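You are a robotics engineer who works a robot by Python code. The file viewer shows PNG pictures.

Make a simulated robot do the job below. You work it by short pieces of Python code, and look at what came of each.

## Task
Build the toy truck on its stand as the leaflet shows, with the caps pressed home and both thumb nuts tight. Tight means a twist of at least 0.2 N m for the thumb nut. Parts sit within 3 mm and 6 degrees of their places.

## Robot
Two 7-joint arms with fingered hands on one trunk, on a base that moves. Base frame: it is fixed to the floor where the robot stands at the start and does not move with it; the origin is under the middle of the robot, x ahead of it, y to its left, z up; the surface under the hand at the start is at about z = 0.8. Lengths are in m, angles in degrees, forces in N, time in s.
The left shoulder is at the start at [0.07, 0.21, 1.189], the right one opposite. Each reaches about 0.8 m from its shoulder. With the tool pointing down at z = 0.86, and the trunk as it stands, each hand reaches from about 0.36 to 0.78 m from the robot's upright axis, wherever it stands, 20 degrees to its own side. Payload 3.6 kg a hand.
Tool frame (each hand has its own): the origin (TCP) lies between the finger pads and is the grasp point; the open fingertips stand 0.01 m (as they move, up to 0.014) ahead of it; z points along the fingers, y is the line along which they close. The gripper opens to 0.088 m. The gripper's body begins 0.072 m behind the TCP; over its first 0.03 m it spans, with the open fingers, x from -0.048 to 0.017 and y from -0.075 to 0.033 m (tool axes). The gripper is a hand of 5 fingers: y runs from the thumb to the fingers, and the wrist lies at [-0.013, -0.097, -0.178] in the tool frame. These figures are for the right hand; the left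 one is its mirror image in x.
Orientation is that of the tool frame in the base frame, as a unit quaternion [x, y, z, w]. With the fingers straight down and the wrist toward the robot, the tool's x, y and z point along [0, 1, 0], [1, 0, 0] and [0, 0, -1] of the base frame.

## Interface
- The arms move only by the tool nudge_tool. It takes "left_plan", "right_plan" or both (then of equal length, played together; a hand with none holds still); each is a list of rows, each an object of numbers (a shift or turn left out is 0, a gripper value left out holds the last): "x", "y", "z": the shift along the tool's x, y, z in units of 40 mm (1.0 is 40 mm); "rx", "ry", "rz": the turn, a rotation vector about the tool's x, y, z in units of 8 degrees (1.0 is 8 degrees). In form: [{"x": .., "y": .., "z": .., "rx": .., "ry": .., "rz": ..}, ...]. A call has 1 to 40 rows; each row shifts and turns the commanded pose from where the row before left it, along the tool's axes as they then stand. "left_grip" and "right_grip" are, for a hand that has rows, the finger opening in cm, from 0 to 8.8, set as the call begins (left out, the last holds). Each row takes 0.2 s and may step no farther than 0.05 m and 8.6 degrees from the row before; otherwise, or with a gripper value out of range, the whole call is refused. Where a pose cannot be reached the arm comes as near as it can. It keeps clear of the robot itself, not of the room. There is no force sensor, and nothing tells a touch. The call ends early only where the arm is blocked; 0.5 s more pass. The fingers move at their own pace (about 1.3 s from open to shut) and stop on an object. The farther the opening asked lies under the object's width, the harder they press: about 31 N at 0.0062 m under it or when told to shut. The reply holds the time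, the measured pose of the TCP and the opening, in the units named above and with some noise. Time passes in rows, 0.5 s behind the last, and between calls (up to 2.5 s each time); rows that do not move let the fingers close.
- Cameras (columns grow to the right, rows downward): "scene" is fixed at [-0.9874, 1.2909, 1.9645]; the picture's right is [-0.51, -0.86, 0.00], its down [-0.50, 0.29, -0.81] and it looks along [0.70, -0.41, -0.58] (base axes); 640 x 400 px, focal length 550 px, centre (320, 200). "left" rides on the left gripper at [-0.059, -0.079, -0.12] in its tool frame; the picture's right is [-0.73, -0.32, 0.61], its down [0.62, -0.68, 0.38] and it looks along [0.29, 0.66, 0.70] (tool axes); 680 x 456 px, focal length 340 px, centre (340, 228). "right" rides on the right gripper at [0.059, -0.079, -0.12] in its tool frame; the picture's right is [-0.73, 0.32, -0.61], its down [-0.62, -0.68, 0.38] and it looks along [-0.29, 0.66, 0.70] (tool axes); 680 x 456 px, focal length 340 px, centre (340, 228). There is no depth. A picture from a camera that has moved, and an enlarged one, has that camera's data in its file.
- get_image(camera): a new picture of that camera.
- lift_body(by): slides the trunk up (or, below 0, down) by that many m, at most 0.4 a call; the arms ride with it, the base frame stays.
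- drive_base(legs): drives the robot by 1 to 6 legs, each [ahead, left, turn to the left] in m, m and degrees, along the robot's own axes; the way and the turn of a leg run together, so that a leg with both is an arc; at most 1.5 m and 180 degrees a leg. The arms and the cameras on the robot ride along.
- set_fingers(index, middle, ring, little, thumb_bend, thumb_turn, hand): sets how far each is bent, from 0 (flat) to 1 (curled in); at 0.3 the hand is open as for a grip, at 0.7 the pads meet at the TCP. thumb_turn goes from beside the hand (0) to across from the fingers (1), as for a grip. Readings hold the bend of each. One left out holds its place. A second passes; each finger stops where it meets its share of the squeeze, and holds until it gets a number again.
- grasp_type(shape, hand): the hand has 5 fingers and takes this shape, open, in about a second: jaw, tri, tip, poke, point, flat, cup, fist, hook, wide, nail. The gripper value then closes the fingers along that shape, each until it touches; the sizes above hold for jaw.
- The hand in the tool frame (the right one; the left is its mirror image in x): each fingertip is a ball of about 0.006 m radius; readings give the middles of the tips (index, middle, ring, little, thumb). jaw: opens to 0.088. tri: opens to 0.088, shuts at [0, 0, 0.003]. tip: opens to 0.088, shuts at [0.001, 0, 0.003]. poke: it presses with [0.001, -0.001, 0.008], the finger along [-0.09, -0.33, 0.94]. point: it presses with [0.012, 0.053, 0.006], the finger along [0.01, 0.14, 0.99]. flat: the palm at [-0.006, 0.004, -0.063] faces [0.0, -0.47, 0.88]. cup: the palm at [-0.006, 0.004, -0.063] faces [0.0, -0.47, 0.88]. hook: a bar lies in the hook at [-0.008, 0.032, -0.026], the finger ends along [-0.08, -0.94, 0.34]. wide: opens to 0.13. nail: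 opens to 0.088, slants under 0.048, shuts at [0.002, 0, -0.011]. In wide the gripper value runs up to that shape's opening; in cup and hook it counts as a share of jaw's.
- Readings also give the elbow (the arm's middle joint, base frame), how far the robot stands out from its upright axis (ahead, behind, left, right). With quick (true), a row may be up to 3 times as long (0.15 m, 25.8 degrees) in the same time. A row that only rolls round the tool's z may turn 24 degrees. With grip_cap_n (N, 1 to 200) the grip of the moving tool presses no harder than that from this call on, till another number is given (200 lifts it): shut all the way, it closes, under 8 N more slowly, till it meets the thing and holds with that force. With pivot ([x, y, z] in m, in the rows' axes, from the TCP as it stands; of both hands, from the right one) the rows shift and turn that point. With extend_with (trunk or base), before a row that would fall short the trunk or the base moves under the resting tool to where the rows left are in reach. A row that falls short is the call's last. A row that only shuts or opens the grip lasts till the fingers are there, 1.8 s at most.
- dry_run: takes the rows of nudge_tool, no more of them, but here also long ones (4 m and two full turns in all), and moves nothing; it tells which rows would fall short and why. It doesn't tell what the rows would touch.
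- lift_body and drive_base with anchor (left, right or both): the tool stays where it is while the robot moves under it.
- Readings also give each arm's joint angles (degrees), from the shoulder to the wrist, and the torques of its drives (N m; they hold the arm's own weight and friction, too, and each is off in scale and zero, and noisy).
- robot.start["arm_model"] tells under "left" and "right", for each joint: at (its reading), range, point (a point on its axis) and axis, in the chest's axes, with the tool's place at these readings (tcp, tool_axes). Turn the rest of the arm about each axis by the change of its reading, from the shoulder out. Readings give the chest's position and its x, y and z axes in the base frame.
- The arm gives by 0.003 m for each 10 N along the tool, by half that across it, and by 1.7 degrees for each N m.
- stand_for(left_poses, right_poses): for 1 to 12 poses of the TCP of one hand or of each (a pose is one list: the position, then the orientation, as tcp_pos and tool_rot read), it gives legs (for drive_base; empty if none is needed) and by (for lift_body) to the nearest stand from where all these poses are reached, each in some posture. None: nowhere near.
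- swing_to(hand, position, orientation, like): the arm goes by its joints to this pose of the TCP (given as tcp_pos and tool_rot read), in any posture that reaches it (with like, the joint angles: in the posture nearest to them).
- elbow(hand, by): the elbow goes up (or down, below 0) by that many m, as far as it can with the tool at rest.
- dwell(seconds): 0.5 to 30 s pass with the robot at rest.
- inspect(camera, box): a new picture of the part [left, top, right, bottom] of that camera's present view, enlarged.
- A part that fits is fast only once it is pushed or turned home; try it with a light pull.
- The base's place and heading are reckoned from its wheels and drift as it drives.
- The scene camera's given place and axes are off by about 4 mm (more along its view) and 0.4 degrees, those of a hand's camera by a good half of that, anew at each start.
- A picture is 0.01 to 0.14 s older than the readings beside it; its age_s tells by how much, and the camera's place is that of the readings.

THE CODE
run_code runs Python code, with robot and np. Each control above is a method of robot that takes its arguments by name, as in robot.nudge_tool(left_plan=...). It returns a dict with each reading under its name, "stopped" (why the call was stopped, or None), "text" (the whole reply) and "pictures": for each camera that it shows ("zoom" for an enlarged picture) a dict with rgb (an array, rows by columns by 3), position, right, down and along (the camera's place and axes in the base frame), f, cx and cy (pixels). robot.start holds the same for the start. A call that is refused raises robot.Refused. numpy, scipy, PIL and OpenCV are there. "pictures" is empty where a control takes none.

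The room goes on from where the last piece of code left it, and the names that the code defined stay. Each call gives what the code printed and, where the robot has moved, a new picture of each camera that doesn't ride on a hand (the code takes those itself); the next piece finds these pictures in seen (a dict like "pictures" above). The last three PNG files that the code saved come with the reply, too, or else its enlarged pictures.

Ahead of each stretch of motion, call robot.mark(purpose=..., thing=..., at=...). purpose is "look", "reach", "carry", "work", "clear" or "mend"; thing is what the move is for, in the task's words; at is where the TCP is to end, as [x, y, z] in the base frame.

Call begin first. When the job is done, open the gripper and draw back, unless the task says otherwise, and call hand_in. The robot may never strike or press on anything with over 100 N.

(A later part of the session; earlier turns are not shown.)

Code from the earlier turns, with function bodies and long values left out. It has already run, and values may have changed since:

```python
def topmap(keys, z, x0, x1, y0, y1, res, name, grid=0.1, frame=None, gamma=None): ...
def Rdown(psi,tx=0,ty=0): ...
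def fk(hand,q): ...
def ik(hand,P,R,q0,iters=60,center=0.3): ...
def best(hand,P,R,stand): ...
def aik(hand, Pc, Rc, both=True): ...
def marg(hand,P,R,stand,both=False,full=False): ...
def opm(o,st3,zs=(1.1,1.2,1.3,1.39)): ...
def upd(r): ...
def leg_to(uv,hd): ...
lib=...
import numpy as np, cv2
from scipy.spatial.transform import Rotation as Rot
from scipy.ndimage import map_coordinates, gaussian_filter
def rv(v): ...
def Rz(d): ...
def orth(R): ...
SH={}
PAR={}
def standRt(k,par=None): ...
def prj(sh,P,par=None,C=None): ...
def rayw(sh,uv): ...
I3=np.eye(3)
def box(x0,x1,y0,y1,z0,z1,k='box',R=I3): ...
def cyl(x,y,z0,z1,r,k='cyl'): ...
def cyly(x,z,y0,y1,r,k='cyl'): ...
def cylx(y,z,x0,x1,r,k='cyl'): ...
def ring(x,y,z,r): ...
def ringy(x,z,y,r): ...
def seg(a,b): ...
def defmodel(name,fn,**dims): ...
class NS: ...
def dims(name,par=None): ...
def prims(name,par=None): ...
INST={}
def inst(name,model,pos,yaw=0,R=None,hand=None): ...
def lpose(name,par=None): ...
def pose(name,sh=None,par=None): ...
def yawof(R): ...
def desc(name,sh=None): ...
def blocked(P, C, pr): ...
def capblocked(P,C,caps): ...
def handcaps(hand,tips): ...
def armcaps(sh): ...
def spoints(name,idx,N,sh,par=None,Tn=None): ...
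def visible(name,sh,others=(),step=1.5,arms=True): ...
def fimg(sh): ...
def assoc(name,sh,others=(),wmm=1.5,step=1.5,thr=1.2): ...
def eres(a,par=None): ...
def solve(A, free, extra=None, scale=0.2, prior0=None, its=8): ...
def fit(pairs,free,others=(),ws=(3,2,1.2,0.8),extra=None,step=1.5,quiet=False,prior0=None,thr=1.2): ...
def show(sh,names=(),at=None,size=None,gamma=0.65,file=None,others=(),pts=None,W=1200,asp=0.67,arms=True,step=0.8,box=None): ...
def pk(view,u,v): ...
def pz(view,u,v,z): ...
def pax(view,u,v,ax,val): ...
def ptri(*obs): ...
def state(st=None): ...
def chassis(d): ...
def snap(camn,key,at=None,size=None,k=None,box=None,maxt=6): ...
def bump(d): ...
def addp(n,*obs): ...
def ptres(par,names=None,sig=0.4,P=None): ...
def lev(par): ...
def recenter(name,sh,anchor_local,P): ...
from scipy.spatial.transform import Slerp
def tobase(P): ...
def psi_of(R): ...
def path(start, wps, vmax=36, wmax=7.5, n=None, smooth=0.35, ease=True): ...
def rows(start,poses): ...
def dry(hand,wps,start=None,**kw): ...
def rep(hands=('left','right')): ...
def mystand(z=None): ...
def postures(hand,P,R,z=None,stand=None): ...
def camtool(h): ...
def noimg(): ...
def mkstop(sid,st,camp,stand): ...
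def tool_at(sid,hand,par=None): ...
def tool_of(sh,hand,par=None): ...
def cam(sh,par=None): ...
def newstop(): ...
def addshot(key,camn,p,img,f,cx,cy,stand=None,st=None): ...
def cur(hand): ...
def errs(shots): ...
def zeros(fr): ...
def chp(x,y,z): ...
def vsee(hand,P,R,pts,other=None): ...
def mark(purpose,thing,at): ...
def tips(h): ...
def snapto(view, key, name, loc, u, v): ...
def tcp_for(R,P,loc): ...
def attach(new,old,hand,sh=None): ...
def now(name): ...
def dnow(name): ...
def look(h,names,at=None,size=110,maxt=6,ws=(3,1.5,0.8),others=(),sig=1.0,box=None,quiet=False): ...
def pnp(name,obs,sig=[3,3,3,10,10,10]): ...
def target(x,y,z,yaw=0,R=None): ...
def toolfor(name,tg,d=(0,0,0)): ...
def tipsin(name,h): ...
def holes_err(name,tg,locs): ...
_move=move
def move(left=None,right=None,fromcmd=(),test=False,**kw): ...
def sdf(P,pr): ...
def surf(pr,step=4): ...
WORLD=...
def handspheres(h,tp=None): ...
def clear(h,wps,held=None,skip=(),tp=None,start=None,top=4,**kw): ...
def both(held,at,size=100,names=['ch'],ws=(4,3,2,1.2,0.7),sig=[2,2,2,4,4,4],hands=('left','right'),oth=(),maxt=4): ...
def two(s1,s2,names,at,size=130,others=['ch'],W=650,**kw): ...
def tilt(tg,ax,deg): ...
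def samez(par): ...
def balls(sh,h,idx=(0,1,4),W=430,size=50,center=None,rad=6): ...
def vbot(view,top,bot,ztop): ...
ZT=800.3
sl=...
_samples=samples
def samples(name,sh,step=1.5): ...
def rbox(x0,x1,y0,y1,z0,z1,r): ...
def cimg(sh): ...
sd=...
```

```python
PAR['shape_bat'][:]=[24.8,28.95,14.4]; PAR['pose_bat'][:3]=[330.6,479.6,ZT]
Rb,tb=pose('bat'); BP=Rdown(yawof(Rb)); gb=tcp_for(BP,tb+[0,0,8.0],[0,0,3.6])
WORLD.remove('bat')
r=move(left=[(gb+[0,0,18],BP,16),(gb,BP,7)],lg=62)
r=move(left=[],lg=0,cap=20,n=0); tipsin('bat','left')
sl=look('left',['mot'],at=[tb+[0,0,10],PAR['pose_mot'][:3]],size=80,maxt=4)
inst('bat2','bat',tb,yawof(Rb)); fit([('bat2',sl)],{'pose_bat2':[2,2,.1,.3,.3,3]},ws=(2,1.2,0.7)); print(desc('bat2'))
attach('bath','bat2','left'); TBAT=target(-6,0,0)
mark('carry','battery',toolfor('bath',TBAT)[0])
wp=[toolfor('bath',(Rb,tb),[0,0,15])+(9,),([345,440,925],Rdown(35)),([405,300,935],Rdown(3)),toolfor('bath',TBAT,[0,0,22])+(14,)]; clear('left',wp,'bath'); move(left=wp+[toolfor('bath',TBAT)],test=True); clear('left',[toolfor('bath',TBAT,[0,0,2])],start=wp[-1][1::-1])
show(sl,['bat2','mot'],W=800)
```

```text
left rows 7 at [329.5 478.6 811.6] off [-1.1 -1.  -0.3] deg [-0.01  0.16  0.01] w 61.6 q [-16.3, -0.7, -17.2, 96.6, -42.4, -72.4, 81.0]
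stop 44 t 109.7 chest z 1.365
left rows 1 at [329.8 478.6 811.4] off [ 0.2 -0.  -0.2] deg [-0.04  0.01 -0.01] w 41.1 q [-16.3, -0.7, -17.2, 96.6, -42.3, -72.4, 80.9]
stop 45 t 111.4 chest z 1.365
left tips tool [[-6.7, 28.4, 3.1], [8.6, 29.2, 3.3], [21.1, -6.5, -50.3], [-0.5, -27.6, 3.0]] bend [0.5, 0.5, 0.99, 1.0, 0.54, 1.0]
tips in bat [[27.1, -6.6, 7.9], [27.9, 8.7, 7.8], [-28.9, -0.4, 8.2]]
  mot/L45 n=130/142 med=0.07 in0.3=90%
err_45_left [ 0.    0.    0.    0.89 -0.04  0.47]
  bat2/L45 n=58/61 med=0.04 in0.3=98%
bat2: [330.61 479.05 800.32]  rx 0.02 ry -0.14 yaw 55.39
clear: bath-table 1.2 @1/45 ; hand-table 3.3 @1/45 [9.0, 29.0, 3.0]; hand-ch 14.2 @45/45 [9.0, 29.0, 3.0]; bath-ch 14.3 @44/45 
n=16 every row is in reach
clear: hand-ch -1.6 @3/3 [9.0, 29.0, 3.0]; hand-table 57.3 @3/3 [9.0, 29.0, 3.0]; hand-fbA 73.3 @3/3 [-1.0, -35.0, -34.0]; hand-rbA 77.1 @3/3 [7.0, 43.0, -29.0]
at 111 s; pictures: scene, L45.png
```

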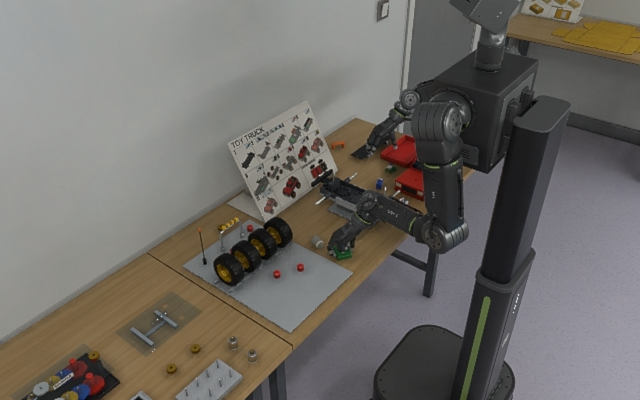

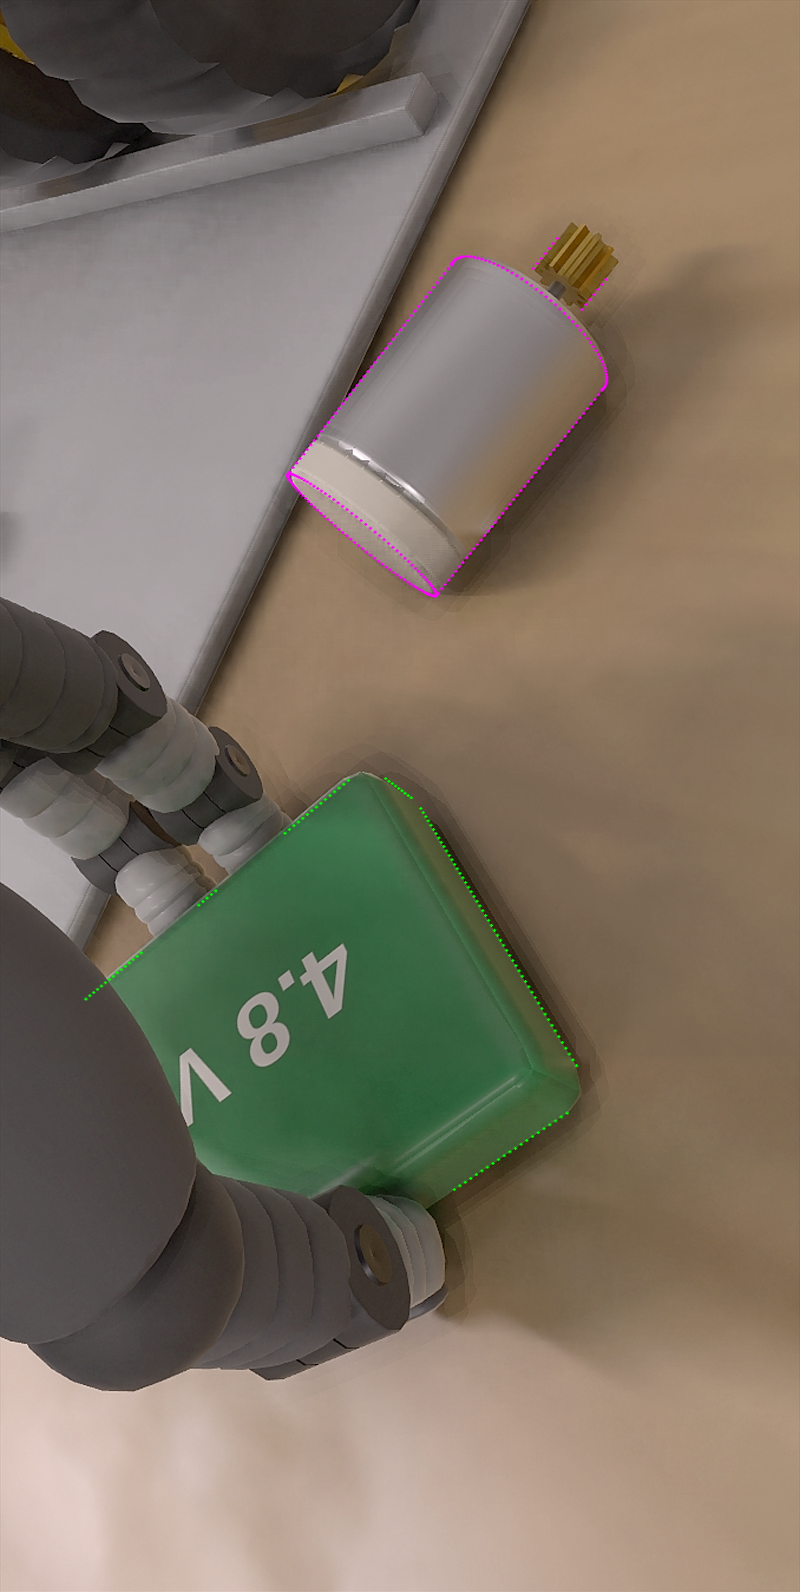

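```python
wp[-1]=toolfor('bath',TBAT,[0,0,16])+(14,)
r=move(left=wp,vmax=30); tipsin('bath','left')
sl,sr=both('bath',[chp(-6,0,15)],size=120,ws=(3,2,1.2,0.7),sig=[2,2,2,3,3,3]); holes_err('bath',TBAT,[[25,29,0],[-25,-29,0],[25,-29,0]])
two(sl,sr,['bath','ch'],now('bath')[1]+[0,0,5],size=120,asp=.85)
```

```text
left rows 17 at [410.8 262.  880.5] off [-1.6 -0.2 -0.8] deg [ 0.34 -0.03 -0.12] w 40.5 q [5.5, -1.4, -44.3, 90.3, -23.8, -69.3, 47.7]
stop 46 t 115.3 chest z 1.3657
left tips tool [[-6.7, 28.4, 3.1], [8.2, 27.8, 3.1], [21.8, -3.7, -55.1], [-0.5, -27.6, 3.0]] bend [0.5, 0.5, 1.0, 1.0, 0.54, 1.0]
tips in bath [[28.0, -7.0, 8.3], [27.4, 7.9, 8.3], [-28.0, -0.8, 8.7]]
err_46_left [-0.   -0.    0.01  1.04 -0.07  0.61]
err_46_right [-0.01 -0.04  0.06  0.04 -0.23 -0.93]
  bath/L46 n=57/60 med=0.05 in0.3=84%
  bath/R46 n=84/84 med=0.06 in0.3=86%
bath errors [[-0.81, -0.58, 16.7], [-0.86, -0.53, 15.66], [-0.87, -0.58, 16.48]] rot [ 0.21 -0.94 -0.06]
at 115 s; pictures: scene, c.png
```

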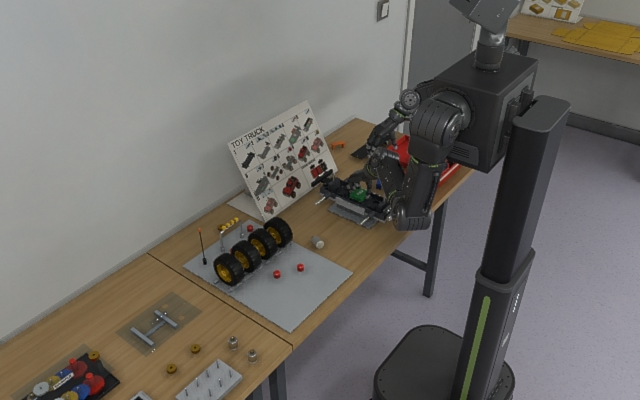

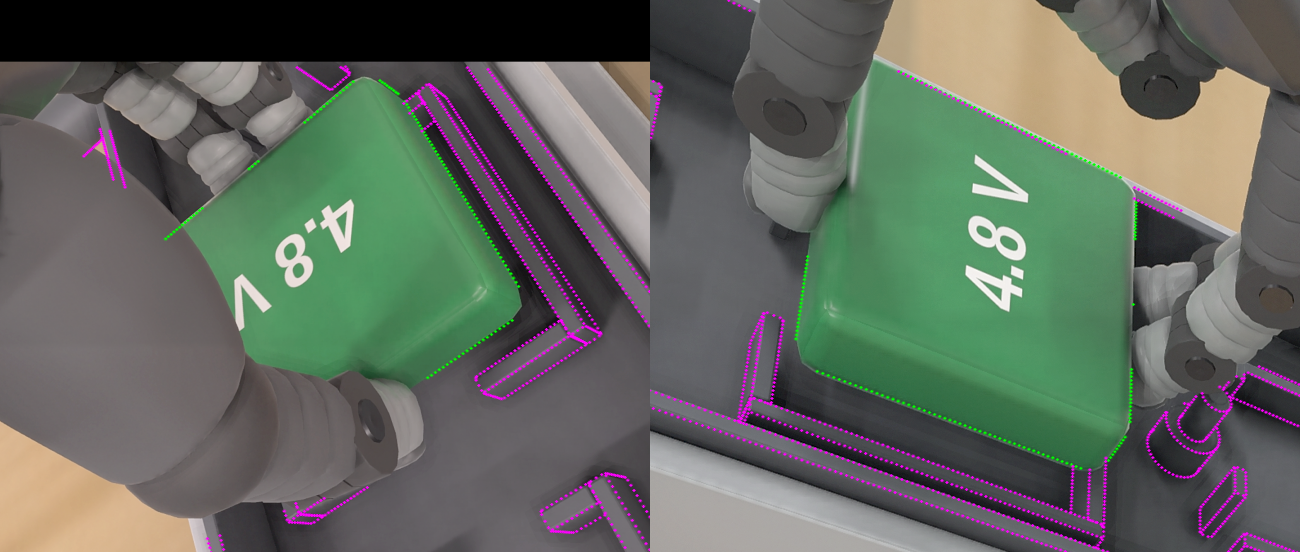

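```python
mark('work','battery',toolfor('bath',TBAT)[0])
r=move(left=[toolfor('bath',TBAT,[0,0,10])+(4,),toolfor('bath',TBAT,[0,0,3.0])+(2.5,)],ease=False,smooth=0)
sl,sr=both('bath',[chp(-6,0,15)],size=120,ws=(3,2,1.2,0.7),sig=[2,2,2,3,3,3]); holes_err('bath',TBAT,[[25,29,0],[-25,-29,0],[25,-29,0]])
two(sl,sr,['bath'],now('bath')[1]+[0,0,5],size=120,asp=.85)
```

```text
left rows 5 at [412.8 261.2 869.2] off [-0.  -1.3  1.3] deg [-0.2  -0.19 -0.12] w 40.5 q [5.8, -1.5, -43.8, 87.7, -23.1, -67.3, 48.1]
stop 47 t 116.6 chest z 1.3658
err_47_left [-0.   -0.01  0.02 -0.18  0.86 -0.37]
err_47_right [-0.   -0.03  0.06 -0.04 -0.28 -0.87]
  bath/L47 n=60/63 med=0.05 in0.3=100%
  bath/R47 n=57/57 med=0.05 in0.3=100%
bath errors [[-0.86, -0.32, 4.5], [-0.54, -0.6, 4.61], [-0.54, -0.32, 4.17]] rot [0.32 0.5  0.32]
at 117 s; pictures: scene, c.png
```

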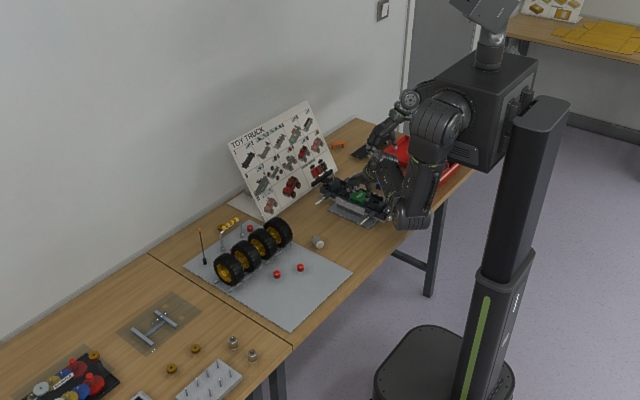

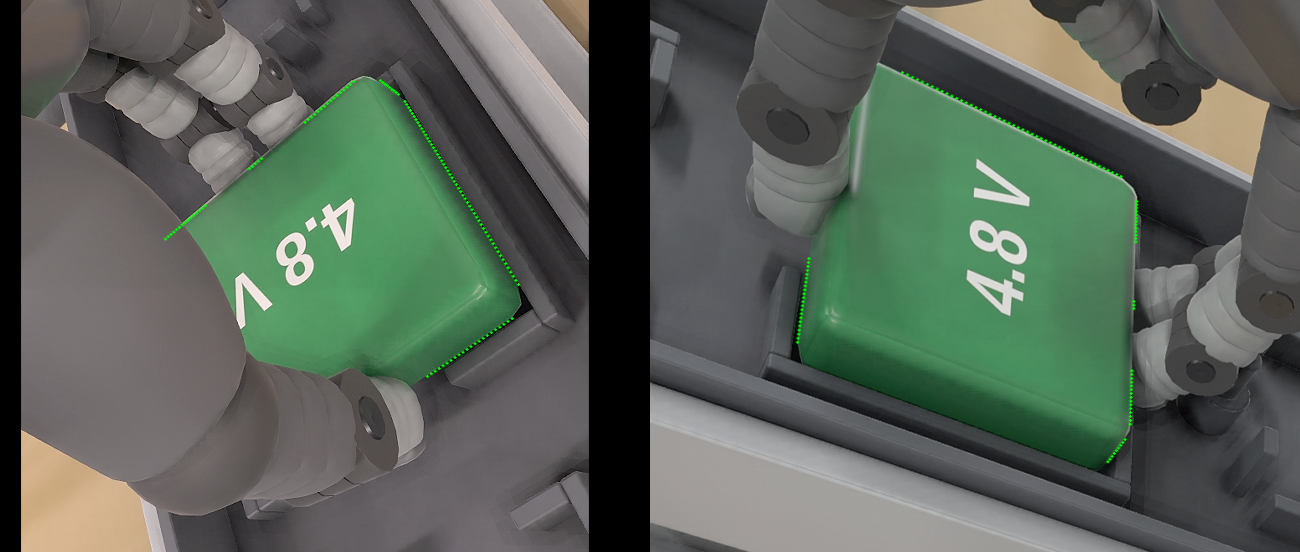

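```python
R,t=cur('left'); mark('clear','battery',t+[0,0,60])
r=move(left=[(t+[0,0,1.5],R)],lg=56,n=1,hold=1)
inst('batA','bat',TBAT[1],R=TBAT[0])
Rm,tm=pose('mot'); MP=Rdown(yawof(Rm)-90,0,8); gm=tcp_for(MP,tm+[0,0,23.8],[0,-0.5,3.5])
mark('reach','motor',gm)
wp=[(t+[0,0,25],R,12),([415,330,945],Rdown(-8)),([415,470,920],MP),(gm+[0,0,50],MP)]; WORLD.append('batA'); clear('left',wp); 
r=move(left=wp,vmax=30)
upd(robot.grasp_type(shape='tip',hand='left')); newstop(); tips('left')
sr=look('right',['ch'],at=chp(-6,0,10),size=110,maxt=2,others=['batA'],quiet=True); ss=look('scene',[],at=chp(-6,0,10),size=100,maxt=1)
fit([('batA',sr),('batA',ss)],{'pose_batA':[2,2,2,3,3,3]},others=['ch']); holes_err('batA',TBAT,[[25,29,0],[-25,-29,0],[25,-29,0]])
sl=look('left',['mot'],at=[tm+[0,0,10]],size=80,maxt=2)
two(sr,sl,['batA','mot'],None)
```

```text
left rows 2 at [412.9 261.2 869.6] off [ 0.3 -0.8 -0.8] deg [ 0.01  0.03 -0.  ] w 58.0 q [5.8, -1.6, -43.8, 87.7, -23.1, -67.3, 48.1]
stop 48 t 117.5 chest z 1.3658
clear: hand-ch 1.9 @1/36 [7.0, 36.0, -2.0]; hand-batA 4.6 @1/36 [7.0, 34.0, 3.0]; hand-mot 42.8 @36/36 [-0.0, -36.0, 4.0]; hand-w1 53.0 @36/36 [34.0, 9.0, -34.0]
left rows 13 at [417.3 497.6 879. ] off [-0.6  3.6  1.5] deg [0.07 0.22 0.19] w 57.4 q [0.2, 35.8, -32.5, 105.2, 10.3, -51.9, 19.8]
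stop 49 t 120.7 chest z 1.3661
left tips tool [[-0.7, 47.1, 2.5], [8.1, -3.0, -38.2], [21.2, -5.7, -46.9], [-0.2, -50.4, 1.1]] bend [0.31, 0.92, 0.95, 0.96, 0.35, 0.98]
err_50_right [-0.   -0.02  0.03 -0.19 -0.69 -0.43]
  batA/R50 n=90/90 med=0.11 in0.3=83%
  batA/S50 n=31/31 med=0.03 in0.3=96%
batA errors [[-1.01, 0.72, 1.13], [-0.05, -0.09, 0.02], [-0.06, 0.73, 0.8]] rot [ 0.33 -0.89  0.93]
  mot/L50 n=140/141 med=0.10 in0.3=81%
err_50_left [-0.   -0.    0.    0.84 -0.05 -0.4 ]
at 125 s; pictures: scene, c.png
```

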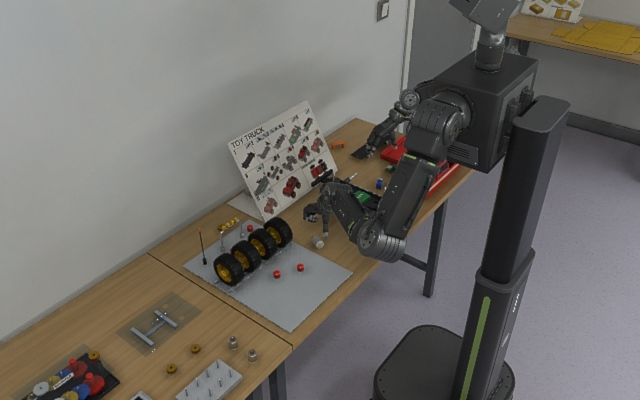

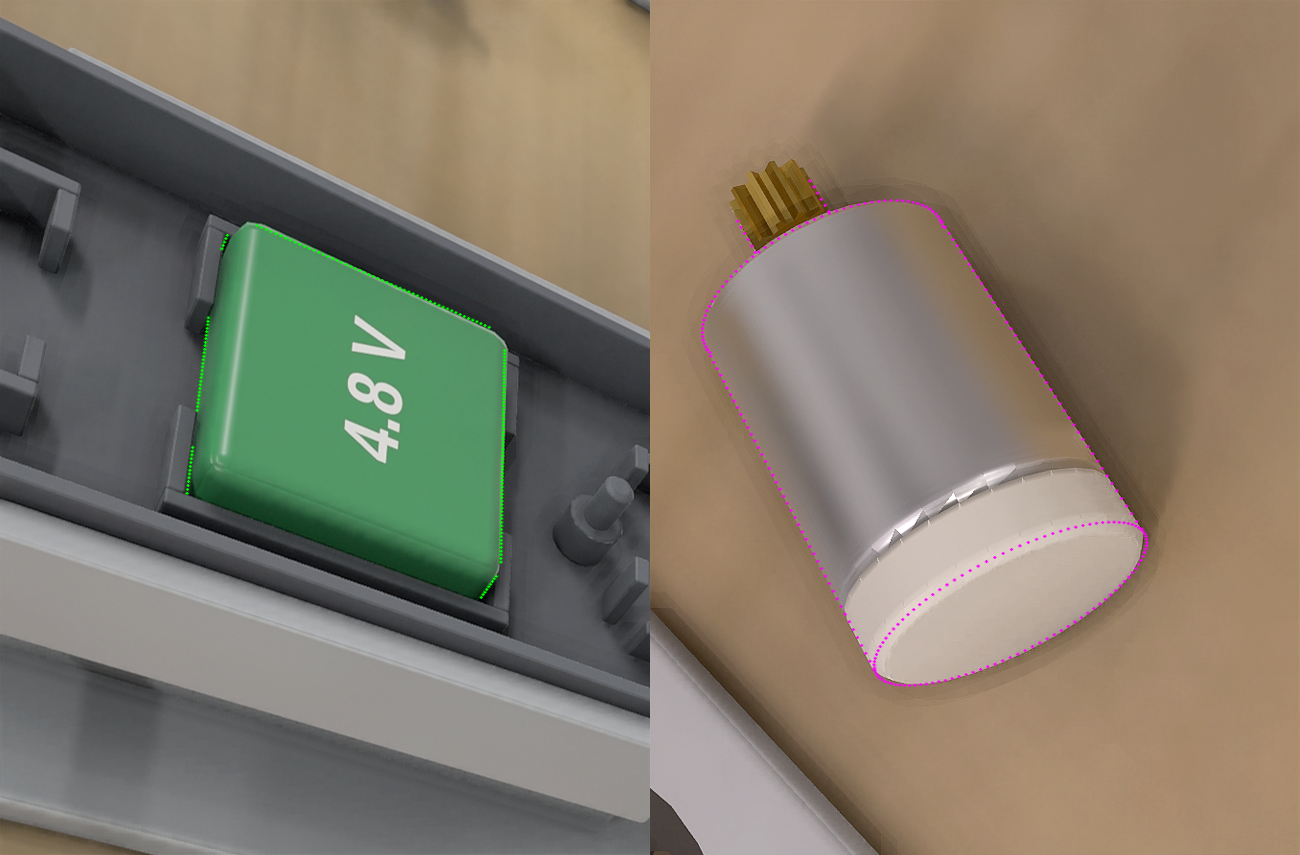

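```python
PAR['shape_mot'][:]=[13.85,18.6,6,12,4.8]
fit([('mot',sl),('mot','L43'),('mot','L45'),('mot','S41')],{'pose_mot':[1,1,0,0,0,2]},ws=(1.2,0.7),quiet=True); print(desc('mot'))
Rm,tm=pose('mot'); MP=Rdown(yawof(Rm)-90,-4.2,8); gm=tcp_for(MP,tm+[0,0,14+8.9],[0,-0.8,3.3]); WORLD.remove('mot')
r=move(left=[(gm+[0,0,16],MP,12),(gm,MP,5)],lg=47); tipsin('mot','left')
sl=look('left',['mot'],at=[tm+[0,0,18]],size=80,maxt=2); tipsin('mot','left')
show(sl,['mot'],at=tm+[0,0,20],size=80,W=800)
```

```text
mot: [417.51 494.65 800.26]  rx 0.00 ry 0.00 yaw 69.91
left rows 8 at [416.6 492.7 826. ] off [-1.3 -1.3 -0.5] deg [-0.18 -0.15 -0.04] w 46.1 q [-2.6, 31.1, -32.4, 94.4, 3.1, -37.2, 21.0]
stop 51 t 129.0 chest z 1.3661
left tips tool [[0.2, 29.4, 2.9], [8.4, -3.2, -40.5], [21.8, -6.0, -45.7], [0.7, -29.8, 3.3]] bend [0.48, 0.93, 0.95, 0.96, 0.49, 1.0]
tips in mot [[-1.5, -29.3, 25.1], [0.6, 6.6, 66.6], [-1.0, 29.7, 20.3]]
  mot/L51 n=102/102 med=0.03 in0.3=88%
err_51_left [0.   0.   0.   1.33 0.52 0.57]
left tips tool [[0.2, 29.4, 2.9], [8.4, -3.2, -40.5], [21.8, -6.0, -45.7], [0.7, -29.8, 3.3]] bend [0.48, 0.93, 0.95, 0.96, 0.49, 1.0]
tips in mot [[-0.6, -30.4, 25.7], [1.6, 5.5, 67.2], [-0.0, 28.6, 20.8]]
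at 129 s; pictures: scene, L51.png
```

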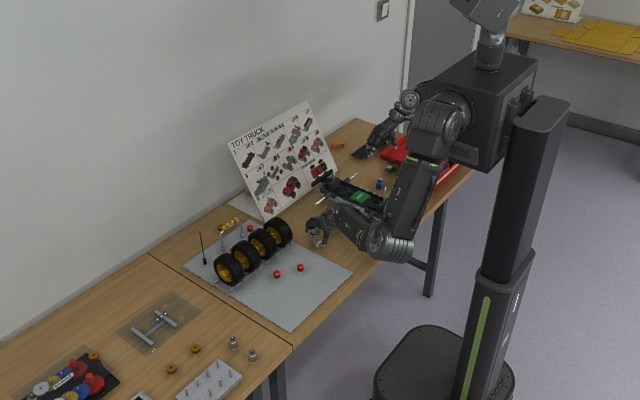

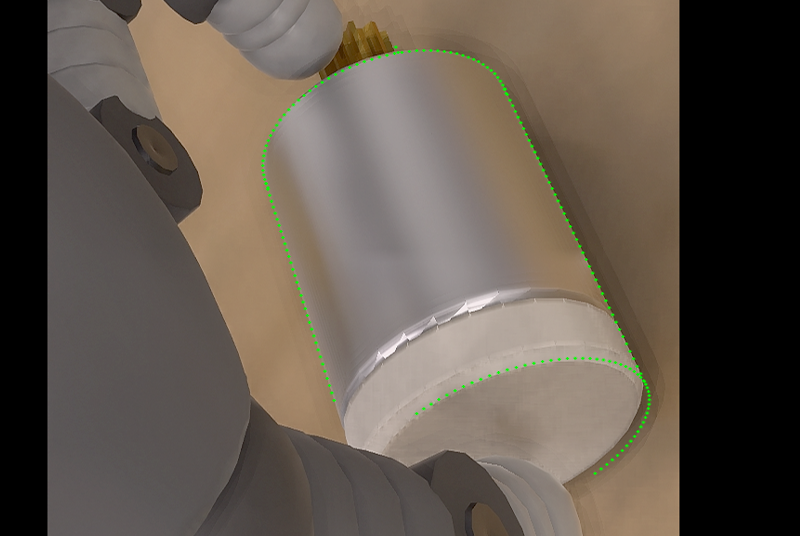

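```python
R,t=cur('left'); r=move(left=[(t+[0,0,-1.3],R)],n=1)
r=move(left=[],lg=0,cap=16,n=0); tipsin('mot','left')
sl=look('left',[],at=[tm+[0,0,18]],size=80,maxt=2)
attach('moth','mot','left'); fit([('moth',sl)],{'pose_moth':[1.5,1.5,.7,3,3,3]},ws=(2,1.2,0.7)); print(dnow('moth')); tipsin('moth','left')
show(sl,['moth'],at=tm+[0,0,20],size=80,W=800)
```

```text
left rows 1 at [417.2 492.2 824.9] off [-0.7 -1.  -0.3] deg [-0.12 -0.13 -0.04] w 46.1 q [-2.4, 30.8, -32.5, 93.9, 2.9, -37.0, 21.0]
stop 52 t 129.7 chest z 1.3661
left rows 1 at [417.5 492.1 824.9] off [ 0.3 -0.1  0. ] deg [-0.01 -0.04 -0.  ] w 38.5 q [-2.4, 30.8, -32.5, 93.8, 2.9, -37.0, 21.0]
stop 53 t 131.2 chest z 1.3661
left tips tool [[0.0, 26.7, 3.6], [8.2, -2.5, -45.7], [21.5, -6.1, -50.4], [-1.7, -25.2, 2.8]] bend [0.5, 0.98, 0.99, 1.0, 0.55, 1.0]
tips in mot [[-1.9, -27.7, 23.3], [-0.5, 5.4, 70.7], [-3.7, 24.0, 19.7]]
  moth/L53 n=88/88 med=0.06 in0.3=90%
moth: [415.98 494.72 800.13] rx -0.74 ry -0.41 yaw 70.40
left tips tool [[0.0, 26.7, 3.6], [8.2, -2.5, -45.7], [21.5, -6.1, -50.4], [-1.7, -25.2, 2.8]] bend [0.5, 0.98, 0.99, 1.0, 0.55, 1.0]
tips in moth [[-1.5, -29.5, 23.0], [0.5, 3.0, 70.9], [-2.9, 22.4, 20.1]]
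at 131 s; pictures: scene, L53.png
```

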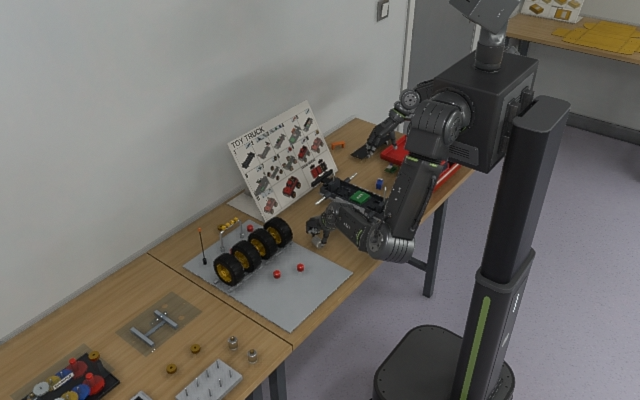

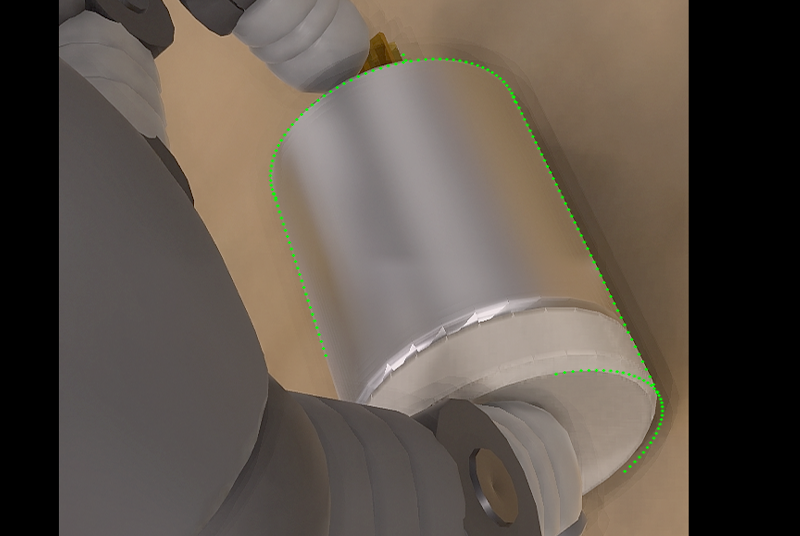

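```python
R,t=cur('left'); r=move(left=[(t+[0,0,1.6],R)],n=1,hold=2)
sl=look('left',[],at=[tm+[0,0,18]],size=80,maxt=2)
attach('moth','mot','left'); fit([('moth',sl)],{'pose_moth':[1.5,1.5,.7,3,3,3]},ws=(3,2,1.2,0.7)); print(dnow('moth')); tipsin('moth','left')
show(sl,['moth'],at=tm+[0,0,20],size=80,W=800)
```

```text
left rows 3 at [417.5 491.9 825. ] off [-0.  -0.2 -1.5] deg [ 0.02  0.2  -0.05] w 38.4 q [-2.5, 30.9, -32.5, 94.3, 3.0, -37.3, 21.0]
stop 54 t 132.0 chest z 1.366
  moth/L54 n=88/88 med=0.06 in0.3=87%
moth: [415.96 494.49 800.05] rx -0.74 ry -0.60 yaw 70.49
left tips tool [[0.0, 26.7, 3.6], [8.9, -2.1, -49.1], [21.1, -5.4, -53.6], [-1.7, -25.2, 2.8]] bend [0.5, 1.0, 1.0, 1.0, 0.55, 1.0]
tips in moth [[-1.5, -29.5, 23.1], [1.1, 2.7, 74.5], [-2.7, 22.4, 20.3]]
at 132 s; pictures: scene, L54.png
```

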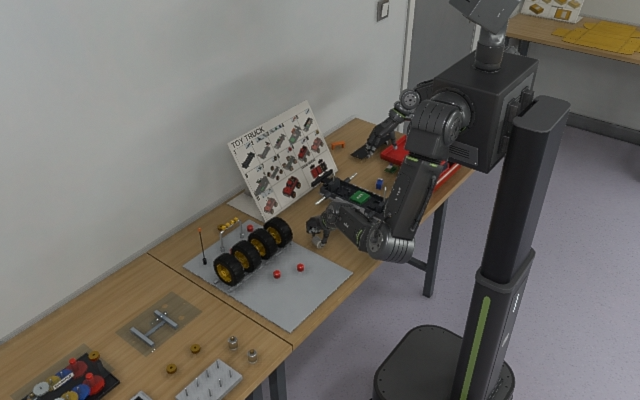

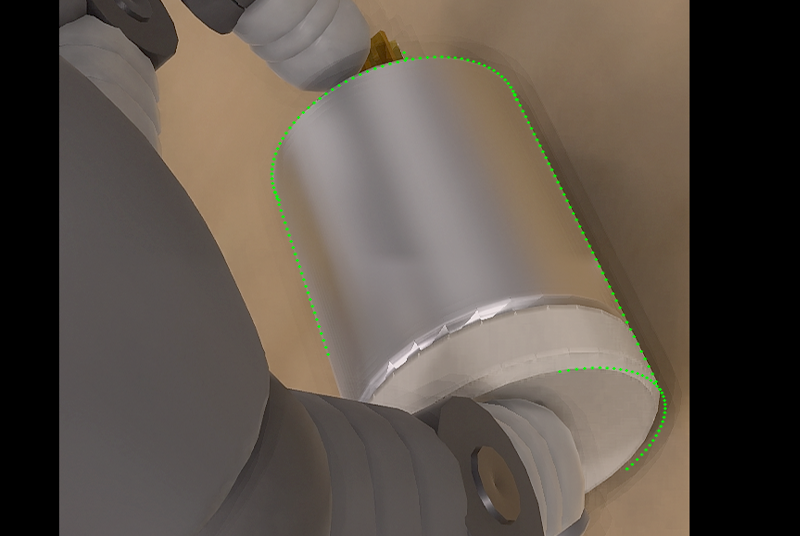

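```python
mark('carry','motor',chp(62,0,26))
R,t=cur('left'); r=move(left=[(t+[0,0,7],R)],n=3,hold=2,ease=False)
sl=look('left',[],at=[tm+[0,0,22]],size=90,maxt=2); ss=look('scene',[],at=tm+[0,0,20],size=90,maxt=1)
print(dnow('moth')); tipsin('moth','left')
two(sl,ss,['moth'],tm+[0,0,20],size=90,others=[],asp=.8)
```

```text
left rows 5 at [416.4 493.9 833.1] off [-1.   1.9  1.1] deg [ 0.09 -0.03 -0.11] w 37.7 q [-2.7, 31.7, -32.2, 96.0, 3.5, -38.4, 21.0]
stop 55 t 133.1 chest z 1.3661
moth: [414.94 496.46 808.17] rx -0.74 ry -0.70 yaw 70.37
left tips tool [[0.0, 26.7, 3.6], [8.9, -2.1, -49.1], [20.4, -4.1, -55.0], [-1.7, -25.2, 2.8]] bend [0.5, 1.0, 1.0, 1.0, 0.55, 1.0]
tips in moth [[-1.5, -29.5, 23.1], [1.1, 2.7, 74.5], [-2.7, 22.4, 20.3]]
at 133 s; pictures: scene, c.png
```

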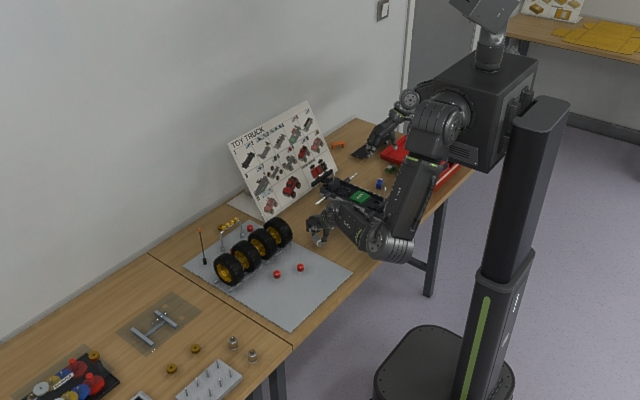

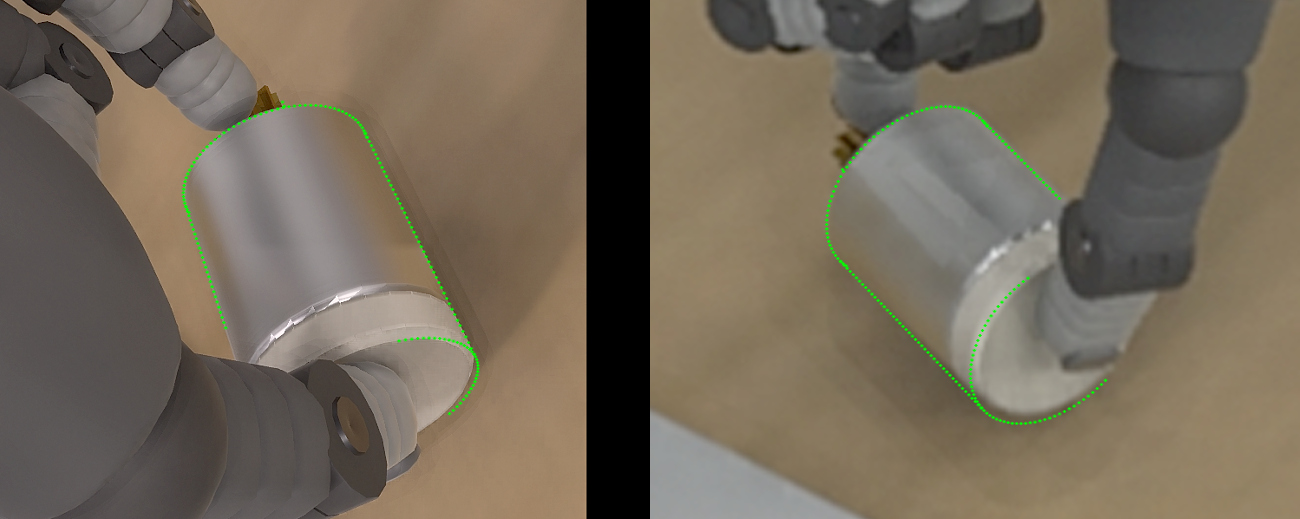

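```python
import inspect as _insp
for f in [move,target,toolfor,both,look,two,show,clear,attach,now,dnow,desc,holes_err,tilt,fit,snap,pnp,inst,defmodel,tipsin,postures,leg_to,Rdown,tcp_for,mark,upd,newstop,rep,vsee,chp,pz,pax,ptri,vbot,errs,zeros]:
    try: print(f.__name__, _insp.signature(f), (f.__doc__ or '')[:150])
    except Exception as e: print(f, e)
print(WORLD)
print(list(PAR.keys())[:200])
rep()
print(TMOT)
```

```text
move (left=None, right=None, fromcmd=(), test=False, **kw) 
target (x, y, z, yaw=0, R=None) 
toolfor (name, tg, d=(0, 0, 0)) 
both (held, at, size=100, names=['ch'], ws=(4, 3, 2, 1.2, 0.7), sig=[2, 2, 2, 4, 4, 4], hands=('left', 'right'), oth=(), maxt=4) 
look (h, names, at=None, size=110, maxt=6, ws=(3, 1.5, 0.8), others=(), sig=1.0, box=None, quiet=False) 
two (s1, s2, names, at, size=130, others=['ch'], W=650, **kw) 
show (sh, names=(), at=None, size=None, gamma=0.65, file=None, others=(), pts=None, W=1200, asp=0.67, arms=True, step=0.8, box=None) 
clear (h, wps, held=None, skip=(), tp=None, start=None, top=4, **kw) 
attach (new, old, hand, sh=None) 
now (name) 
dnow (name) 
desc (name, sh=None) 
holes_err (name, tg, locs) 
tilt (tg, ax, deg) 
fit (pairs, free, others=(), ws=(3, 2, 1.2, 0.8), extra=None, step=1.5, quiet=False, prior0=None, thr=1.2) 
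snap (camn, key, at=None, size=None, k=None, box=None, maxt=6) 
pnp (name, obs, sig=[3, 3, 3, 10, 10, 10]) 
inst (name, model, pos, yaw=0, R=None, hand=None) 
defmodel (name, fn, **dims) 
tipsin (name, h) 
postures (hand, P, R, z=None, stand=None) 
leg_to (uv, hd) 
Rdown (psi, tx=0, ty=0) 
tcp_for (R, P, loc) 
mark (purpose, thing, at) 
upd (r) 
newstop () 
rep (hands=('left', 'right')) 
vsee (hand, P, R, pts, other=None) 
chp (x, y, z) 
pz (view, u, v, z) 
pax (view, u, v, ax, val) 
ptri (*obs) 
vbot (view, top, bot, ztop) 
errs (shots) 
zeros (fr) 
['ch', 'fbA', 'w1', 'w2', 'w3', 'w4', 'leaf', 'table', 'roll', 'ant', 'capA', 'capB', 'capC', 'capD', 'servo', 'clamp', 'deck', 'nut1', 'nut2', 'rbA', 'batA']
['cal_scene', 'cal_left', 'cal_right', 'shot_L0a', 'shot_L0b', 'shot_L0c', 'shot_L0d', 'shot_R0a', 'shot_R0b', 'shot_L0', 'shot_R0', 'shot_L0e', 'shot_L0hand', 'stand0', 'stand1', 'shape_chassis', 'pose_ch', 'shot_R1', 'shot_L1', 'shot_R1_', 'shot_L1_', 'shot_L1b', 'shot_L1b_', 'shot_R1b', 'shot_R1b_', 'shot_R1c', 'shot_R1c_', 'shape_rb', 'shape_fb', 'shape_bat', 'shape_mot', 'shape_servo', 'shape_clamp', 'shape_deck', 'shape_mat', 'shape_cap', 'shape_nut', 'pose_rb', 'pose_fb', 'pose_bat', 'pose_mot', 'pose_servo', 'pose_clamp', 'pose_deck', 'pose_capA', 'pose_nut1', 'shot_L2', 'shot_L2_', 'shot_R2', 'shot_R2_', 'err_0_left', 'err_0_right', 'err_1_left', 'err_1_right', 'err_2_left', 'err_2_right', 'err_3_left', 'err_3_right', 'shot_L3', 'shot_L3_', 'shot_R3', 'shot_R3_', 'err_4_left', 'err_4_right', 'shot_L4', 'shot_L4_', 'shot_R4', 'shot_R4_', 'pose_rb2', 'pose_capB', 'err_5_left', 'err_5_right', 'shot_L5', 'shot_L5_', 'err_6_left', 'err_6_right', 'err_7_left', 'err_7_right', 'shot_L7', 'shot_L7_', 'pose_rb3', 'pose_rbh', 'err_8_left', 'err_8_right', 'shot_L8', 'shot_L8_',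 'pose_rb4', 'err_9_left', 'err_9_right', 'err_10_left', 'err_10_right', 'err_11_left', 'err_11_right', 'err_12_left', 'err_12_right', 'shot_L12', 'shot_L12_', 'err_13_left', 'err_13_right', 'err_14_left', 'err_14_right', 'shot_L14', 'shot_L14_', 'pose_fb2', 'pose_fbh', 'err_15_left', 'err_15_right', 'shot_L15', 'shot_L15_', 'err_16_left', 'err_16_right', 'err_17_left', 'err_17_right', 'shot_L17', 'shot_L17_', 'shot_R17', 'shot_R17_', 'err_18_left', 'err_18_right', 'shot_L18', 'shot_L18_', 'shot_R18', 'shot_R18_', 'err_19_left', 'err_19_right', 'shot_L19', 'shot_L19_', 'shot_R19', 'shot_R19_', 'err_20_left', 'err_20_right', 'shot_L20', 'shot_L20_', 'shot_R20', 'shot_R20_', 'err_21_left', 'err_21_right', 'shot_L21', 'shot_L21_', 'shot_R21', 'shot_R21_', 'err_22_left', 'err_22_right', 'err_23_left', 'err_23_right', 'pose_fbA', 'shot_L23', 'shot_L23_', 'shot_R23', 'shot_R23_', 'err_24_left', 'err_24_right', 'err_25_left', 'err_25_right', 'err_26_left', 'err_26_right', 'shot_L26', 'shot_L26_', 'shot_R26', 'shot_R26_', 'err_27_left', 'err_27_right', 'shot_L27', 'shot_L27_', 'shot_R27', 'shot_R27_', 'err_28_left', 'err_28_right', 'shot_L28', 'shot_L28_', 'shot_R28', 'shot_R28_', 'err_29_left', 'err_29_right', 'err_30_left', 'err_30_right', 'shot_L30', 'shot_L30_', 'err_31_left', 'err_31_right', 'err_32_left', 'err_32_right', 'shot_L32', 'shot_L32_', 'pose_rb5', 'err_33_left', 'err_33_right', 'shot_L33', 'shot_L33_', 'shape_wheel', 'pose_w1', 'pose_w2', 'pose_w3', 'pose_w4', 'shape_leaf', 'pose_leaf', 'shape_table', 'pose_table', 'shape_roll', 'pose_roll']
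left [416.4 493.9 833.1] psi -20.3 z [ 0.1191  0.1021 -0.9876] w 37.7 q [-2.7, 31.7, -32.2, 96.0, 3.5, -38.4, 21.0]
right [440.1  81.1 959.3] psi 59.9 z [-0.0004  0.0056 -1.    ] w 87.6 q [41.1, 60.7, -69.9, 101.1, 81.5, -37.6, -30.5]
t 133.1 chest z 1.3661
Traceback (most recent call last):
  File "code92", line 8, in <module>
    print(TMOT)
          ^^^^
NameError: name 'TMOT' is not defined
at 133 s; pictures: none, as the robot has not moved
```

```python
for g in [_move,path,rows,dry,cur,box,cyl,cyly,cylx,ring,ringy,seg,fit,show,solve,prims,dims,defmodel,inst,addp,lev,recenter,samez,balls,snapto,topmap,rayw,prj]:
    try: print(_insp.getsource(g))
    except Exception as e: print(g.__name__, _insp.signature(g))
TMOT=target(62,0,0)
print(dnow('moth')); P,R=toolfor('moth',TMOT); print(P,psi_of(R),R[:,2])
```

```text
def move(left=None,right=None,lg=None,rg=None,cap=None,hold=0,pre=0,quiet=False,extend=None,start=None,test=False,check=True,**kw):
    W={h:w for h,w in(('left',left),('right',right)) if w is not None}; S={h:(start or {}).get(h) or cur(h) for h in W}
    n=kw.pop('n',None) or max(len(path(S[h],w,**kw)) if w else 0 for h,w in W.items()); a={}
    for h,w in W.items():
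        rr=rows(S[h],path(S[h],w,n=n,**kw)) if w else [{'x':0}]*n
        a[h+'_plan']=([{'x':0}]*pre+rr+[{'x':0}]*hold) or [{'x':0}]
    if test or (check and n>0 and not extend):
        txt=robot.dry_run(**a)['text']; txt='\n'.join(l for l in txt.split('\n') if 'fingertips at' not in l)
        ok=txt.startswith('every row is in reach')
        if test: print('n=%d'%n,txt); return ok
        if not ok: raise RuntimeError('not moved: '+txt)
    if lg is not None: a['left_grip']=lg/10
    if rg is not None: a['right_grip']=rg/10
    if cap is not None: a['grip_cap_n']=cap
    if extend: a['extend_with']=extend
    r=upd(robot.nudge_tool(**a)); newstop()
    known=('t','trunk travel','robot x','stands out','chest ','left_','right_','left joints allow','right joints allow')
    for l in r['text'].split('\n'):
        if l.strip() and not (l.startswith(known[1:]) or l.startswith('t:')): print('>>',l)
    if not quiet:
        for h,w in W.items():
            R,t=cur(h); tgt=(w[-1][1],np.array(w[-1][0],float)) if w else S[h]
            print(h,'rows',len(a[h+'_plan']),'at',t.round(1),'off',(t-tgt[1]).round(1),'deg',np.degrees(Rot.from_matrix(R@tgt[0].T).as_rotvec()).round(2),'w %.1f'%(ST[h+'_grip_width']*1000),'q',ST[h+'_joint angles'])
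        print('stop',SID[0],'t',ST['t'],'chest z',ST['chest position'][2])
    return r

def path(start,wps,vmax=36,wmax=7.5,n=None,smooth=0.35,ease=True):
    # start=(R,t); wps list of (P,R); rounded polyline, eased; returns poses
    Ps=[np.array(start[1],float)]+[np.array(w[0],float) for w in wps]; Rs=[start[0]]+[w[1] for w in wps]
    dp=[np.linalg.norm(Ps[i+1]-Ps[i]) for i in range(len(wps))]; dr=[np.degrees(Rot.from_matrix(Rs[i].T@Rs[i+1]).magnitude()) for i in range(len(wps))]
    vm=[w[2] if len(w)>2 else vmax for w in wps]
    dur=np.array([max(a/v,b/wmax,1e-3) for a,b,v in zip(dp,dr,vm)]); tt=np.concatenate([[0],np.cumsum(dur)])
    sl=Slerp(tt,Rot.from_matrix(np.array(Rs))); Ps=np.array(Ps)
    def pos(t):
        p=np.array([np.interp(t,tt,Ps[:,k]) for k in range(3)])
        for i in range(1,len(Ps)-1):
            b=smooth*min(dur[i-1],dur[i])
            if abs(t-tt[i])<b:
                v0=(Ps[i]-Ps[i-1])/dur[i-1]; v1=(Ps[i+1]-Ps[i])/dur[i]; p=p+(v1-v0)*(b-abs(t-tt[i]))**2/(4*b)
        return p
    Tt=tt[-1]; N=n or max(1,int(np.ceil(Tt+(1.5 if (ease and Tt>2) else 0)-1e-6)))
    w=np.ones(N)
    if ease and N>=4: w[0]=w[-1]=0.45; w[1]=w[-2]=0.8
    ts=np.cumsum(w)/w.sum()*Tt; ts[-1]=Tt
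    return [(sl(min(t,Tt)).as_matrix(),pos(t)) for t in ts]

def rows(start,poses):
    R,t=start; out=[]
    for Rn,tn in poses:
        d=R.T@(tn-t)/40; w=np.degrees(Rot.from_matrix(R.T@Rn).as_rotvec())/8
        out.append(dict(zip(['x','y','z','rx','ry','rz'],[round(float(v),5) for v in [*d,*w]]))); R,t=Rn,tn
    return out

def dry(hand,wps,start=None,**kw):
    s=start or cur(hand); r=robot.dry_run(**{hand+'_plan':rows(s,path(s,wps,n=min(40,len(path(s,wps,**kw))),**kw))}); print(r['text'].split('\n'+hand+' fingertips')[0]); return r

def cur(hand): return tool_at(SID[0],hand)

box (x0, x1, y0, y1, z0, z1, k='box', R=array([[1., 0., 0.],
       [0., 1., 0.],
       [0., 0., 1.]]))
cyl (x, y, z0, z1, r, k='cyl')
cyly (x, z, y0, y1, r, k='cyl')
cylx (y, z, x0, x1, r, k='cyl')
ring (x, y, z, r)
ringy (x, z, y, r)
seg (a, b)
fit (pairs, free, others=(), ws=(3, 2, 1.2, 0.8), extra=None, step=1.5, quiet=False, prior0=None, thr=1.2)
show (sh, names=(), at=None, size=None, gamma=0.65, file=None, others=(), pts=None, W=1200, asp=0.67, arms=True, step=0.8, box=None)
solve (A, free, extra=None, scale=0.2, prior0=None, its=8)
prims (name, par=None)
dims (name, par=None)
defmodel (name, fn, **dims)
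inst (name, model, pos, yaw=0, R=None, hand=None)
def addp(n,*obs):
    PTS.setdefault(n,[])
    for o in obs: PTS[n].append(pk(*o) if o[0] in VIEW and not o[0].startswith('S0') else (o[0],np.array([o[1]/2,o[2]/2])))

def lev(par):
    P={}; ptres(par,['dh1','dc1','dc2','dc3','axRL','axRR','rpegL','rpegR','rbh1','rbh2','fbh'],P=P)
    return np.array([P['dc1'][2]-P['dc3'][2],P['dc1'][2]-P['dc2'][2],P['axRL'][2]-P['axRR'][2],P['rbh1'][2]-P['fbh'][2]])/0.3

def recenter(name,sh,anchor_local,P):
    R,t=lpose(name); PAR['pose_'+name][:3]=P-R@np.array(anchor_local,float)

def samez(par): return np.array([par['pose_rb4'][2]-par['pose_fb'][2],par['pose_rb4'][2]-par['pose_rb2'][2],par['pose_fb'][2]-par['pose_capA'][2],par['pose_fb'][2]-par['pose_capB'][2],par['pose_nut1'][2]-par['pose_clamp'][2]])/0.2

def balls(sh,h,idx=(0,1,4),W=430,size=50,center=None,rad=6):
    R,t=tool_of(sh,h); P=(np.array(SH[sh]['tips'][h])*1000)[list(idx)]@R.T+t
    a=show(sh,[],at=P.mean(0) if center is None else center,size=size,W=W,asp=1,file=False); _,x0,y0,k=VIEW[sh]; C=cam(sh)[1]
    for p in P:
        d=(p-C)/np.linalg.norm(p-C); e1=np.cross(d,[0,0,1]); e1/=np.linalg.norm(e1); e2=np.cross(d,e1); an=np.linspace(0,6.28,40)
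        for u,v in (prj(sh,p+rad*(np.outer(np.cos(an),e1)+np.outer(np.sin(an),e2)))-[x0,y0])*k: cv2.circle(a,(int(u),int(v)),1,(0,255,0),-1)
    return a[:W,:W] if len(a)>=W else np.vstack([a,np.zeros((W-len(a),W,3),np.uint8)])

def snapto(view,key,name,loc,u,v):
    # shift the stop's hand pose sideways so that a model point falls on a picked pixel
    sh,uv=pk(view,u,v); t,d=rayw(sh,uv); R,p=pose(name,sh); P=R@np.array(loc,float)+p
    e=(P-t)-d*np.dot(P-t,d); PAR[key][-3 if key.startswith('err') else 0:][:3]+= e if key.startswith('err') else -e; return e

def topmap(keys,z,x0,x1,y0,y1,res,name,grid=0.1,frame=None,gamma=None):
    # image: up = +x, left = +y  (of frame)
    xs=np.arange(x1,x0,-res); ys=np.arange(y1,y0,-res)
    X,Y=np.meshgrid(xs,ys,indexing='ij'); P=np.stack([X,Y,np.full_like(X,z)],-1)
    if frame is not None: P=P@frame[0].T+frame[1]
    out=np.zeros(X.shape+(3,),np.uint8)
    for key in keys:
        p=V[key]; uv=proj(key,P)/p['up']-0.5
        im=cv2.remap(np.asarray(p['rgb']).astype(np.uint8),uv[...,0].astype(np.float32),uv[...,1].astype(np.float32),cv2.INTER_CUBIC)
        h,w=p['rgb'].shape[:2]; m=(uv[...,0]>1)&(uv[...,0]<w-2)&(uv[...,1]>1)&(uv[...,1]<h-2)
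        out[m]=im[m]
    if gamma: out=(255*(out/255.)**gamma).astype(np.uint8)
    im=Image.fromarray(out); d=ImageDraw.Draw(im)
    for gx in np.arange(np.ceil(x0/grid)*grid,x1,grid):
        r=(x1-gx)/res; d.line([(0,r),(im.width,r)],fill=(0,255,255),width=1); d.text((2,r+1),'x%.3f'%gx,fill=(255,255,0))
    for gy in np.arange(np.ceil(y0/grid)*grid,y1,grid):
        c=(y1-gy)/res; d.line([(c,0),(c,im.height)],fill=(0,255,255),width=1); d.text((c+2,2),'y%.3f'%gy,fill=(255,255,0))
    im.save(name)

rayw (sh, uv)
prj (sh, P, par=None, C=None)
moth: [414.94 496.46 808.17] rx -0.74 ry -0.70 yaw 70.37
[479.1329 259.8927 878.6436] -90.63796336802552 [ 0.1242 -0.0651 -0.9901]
at 133 s; pictures: none, as the robot has not moved
```

```python
Ph,Rh=toolfor('moth',TMOT,(0,0,20)); P0,R0=toolfor('moth',TMOT)
Rc,tc=cur('left'); sl=Slerp([0,1],Rot.from_matrix([Rc,Rh]))
wps=[(tc+[3,-12,55],sl(0.15).as_matrix()),(Ph+[-14,70,22],sl(0.85).as_matrix()),(Ph,Rh)]
clear('left',wps,held='moth',skip=['table'],top=6)
clear('left',[(P0,R0)],held='moth',start=(Rh,Ph),top=6)
move(left=wps,test=True)
print(postures('left',P0,R0)); tips('left')
```

```text
clear: moth-ch 11.3 @36/36 ; hand-ch 13.0 @36/36 [34.0, 9.0, -34.0]; moth-batA 34.7 @34/36 ; hand-w1 42.7 @1/36 [35.0, 11.0, -38.0]; hand-batA 43.5 @35/36 [-2.0, -25.0, 3.0]; moth-rbA 45.1 @36/36 
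clear: moth-ch 0.0 @3/3 ; hand-ch 6.5 @3/3 [-2.0, -25.0, 3.0]; moth-batA 31.0 @3/3 ; hand-batA 36.9 @3/3 [-2.0, -25.0, 3.0]; hand-rbA 41.6 @3/3 [34.0, 9.0, -34.0]; moth-rbA 44.0 @2/3 
n=12 every row is in reach
m38 q[51, 16, -87, 63, 94, -35, -64] el[291, 559, 1178]
      m2 q[78, 3, -144, 63, -155, -17, -128] el[349, 502, 1280]
      m38 q[51, 16, -87, 63, -86, 35, 116] el[291, 559, 1178]
left tips tool [[0.0, 26.7, 3.6], [8.9, -2.1, -49.1], [20.4, -4.1, -55.0], [-1.7, -25.2, 2.8]] bend [0.5, 1.0, 1.0, 1.0, 0.55, 1.0]
at 133 s; pictures: scene
```

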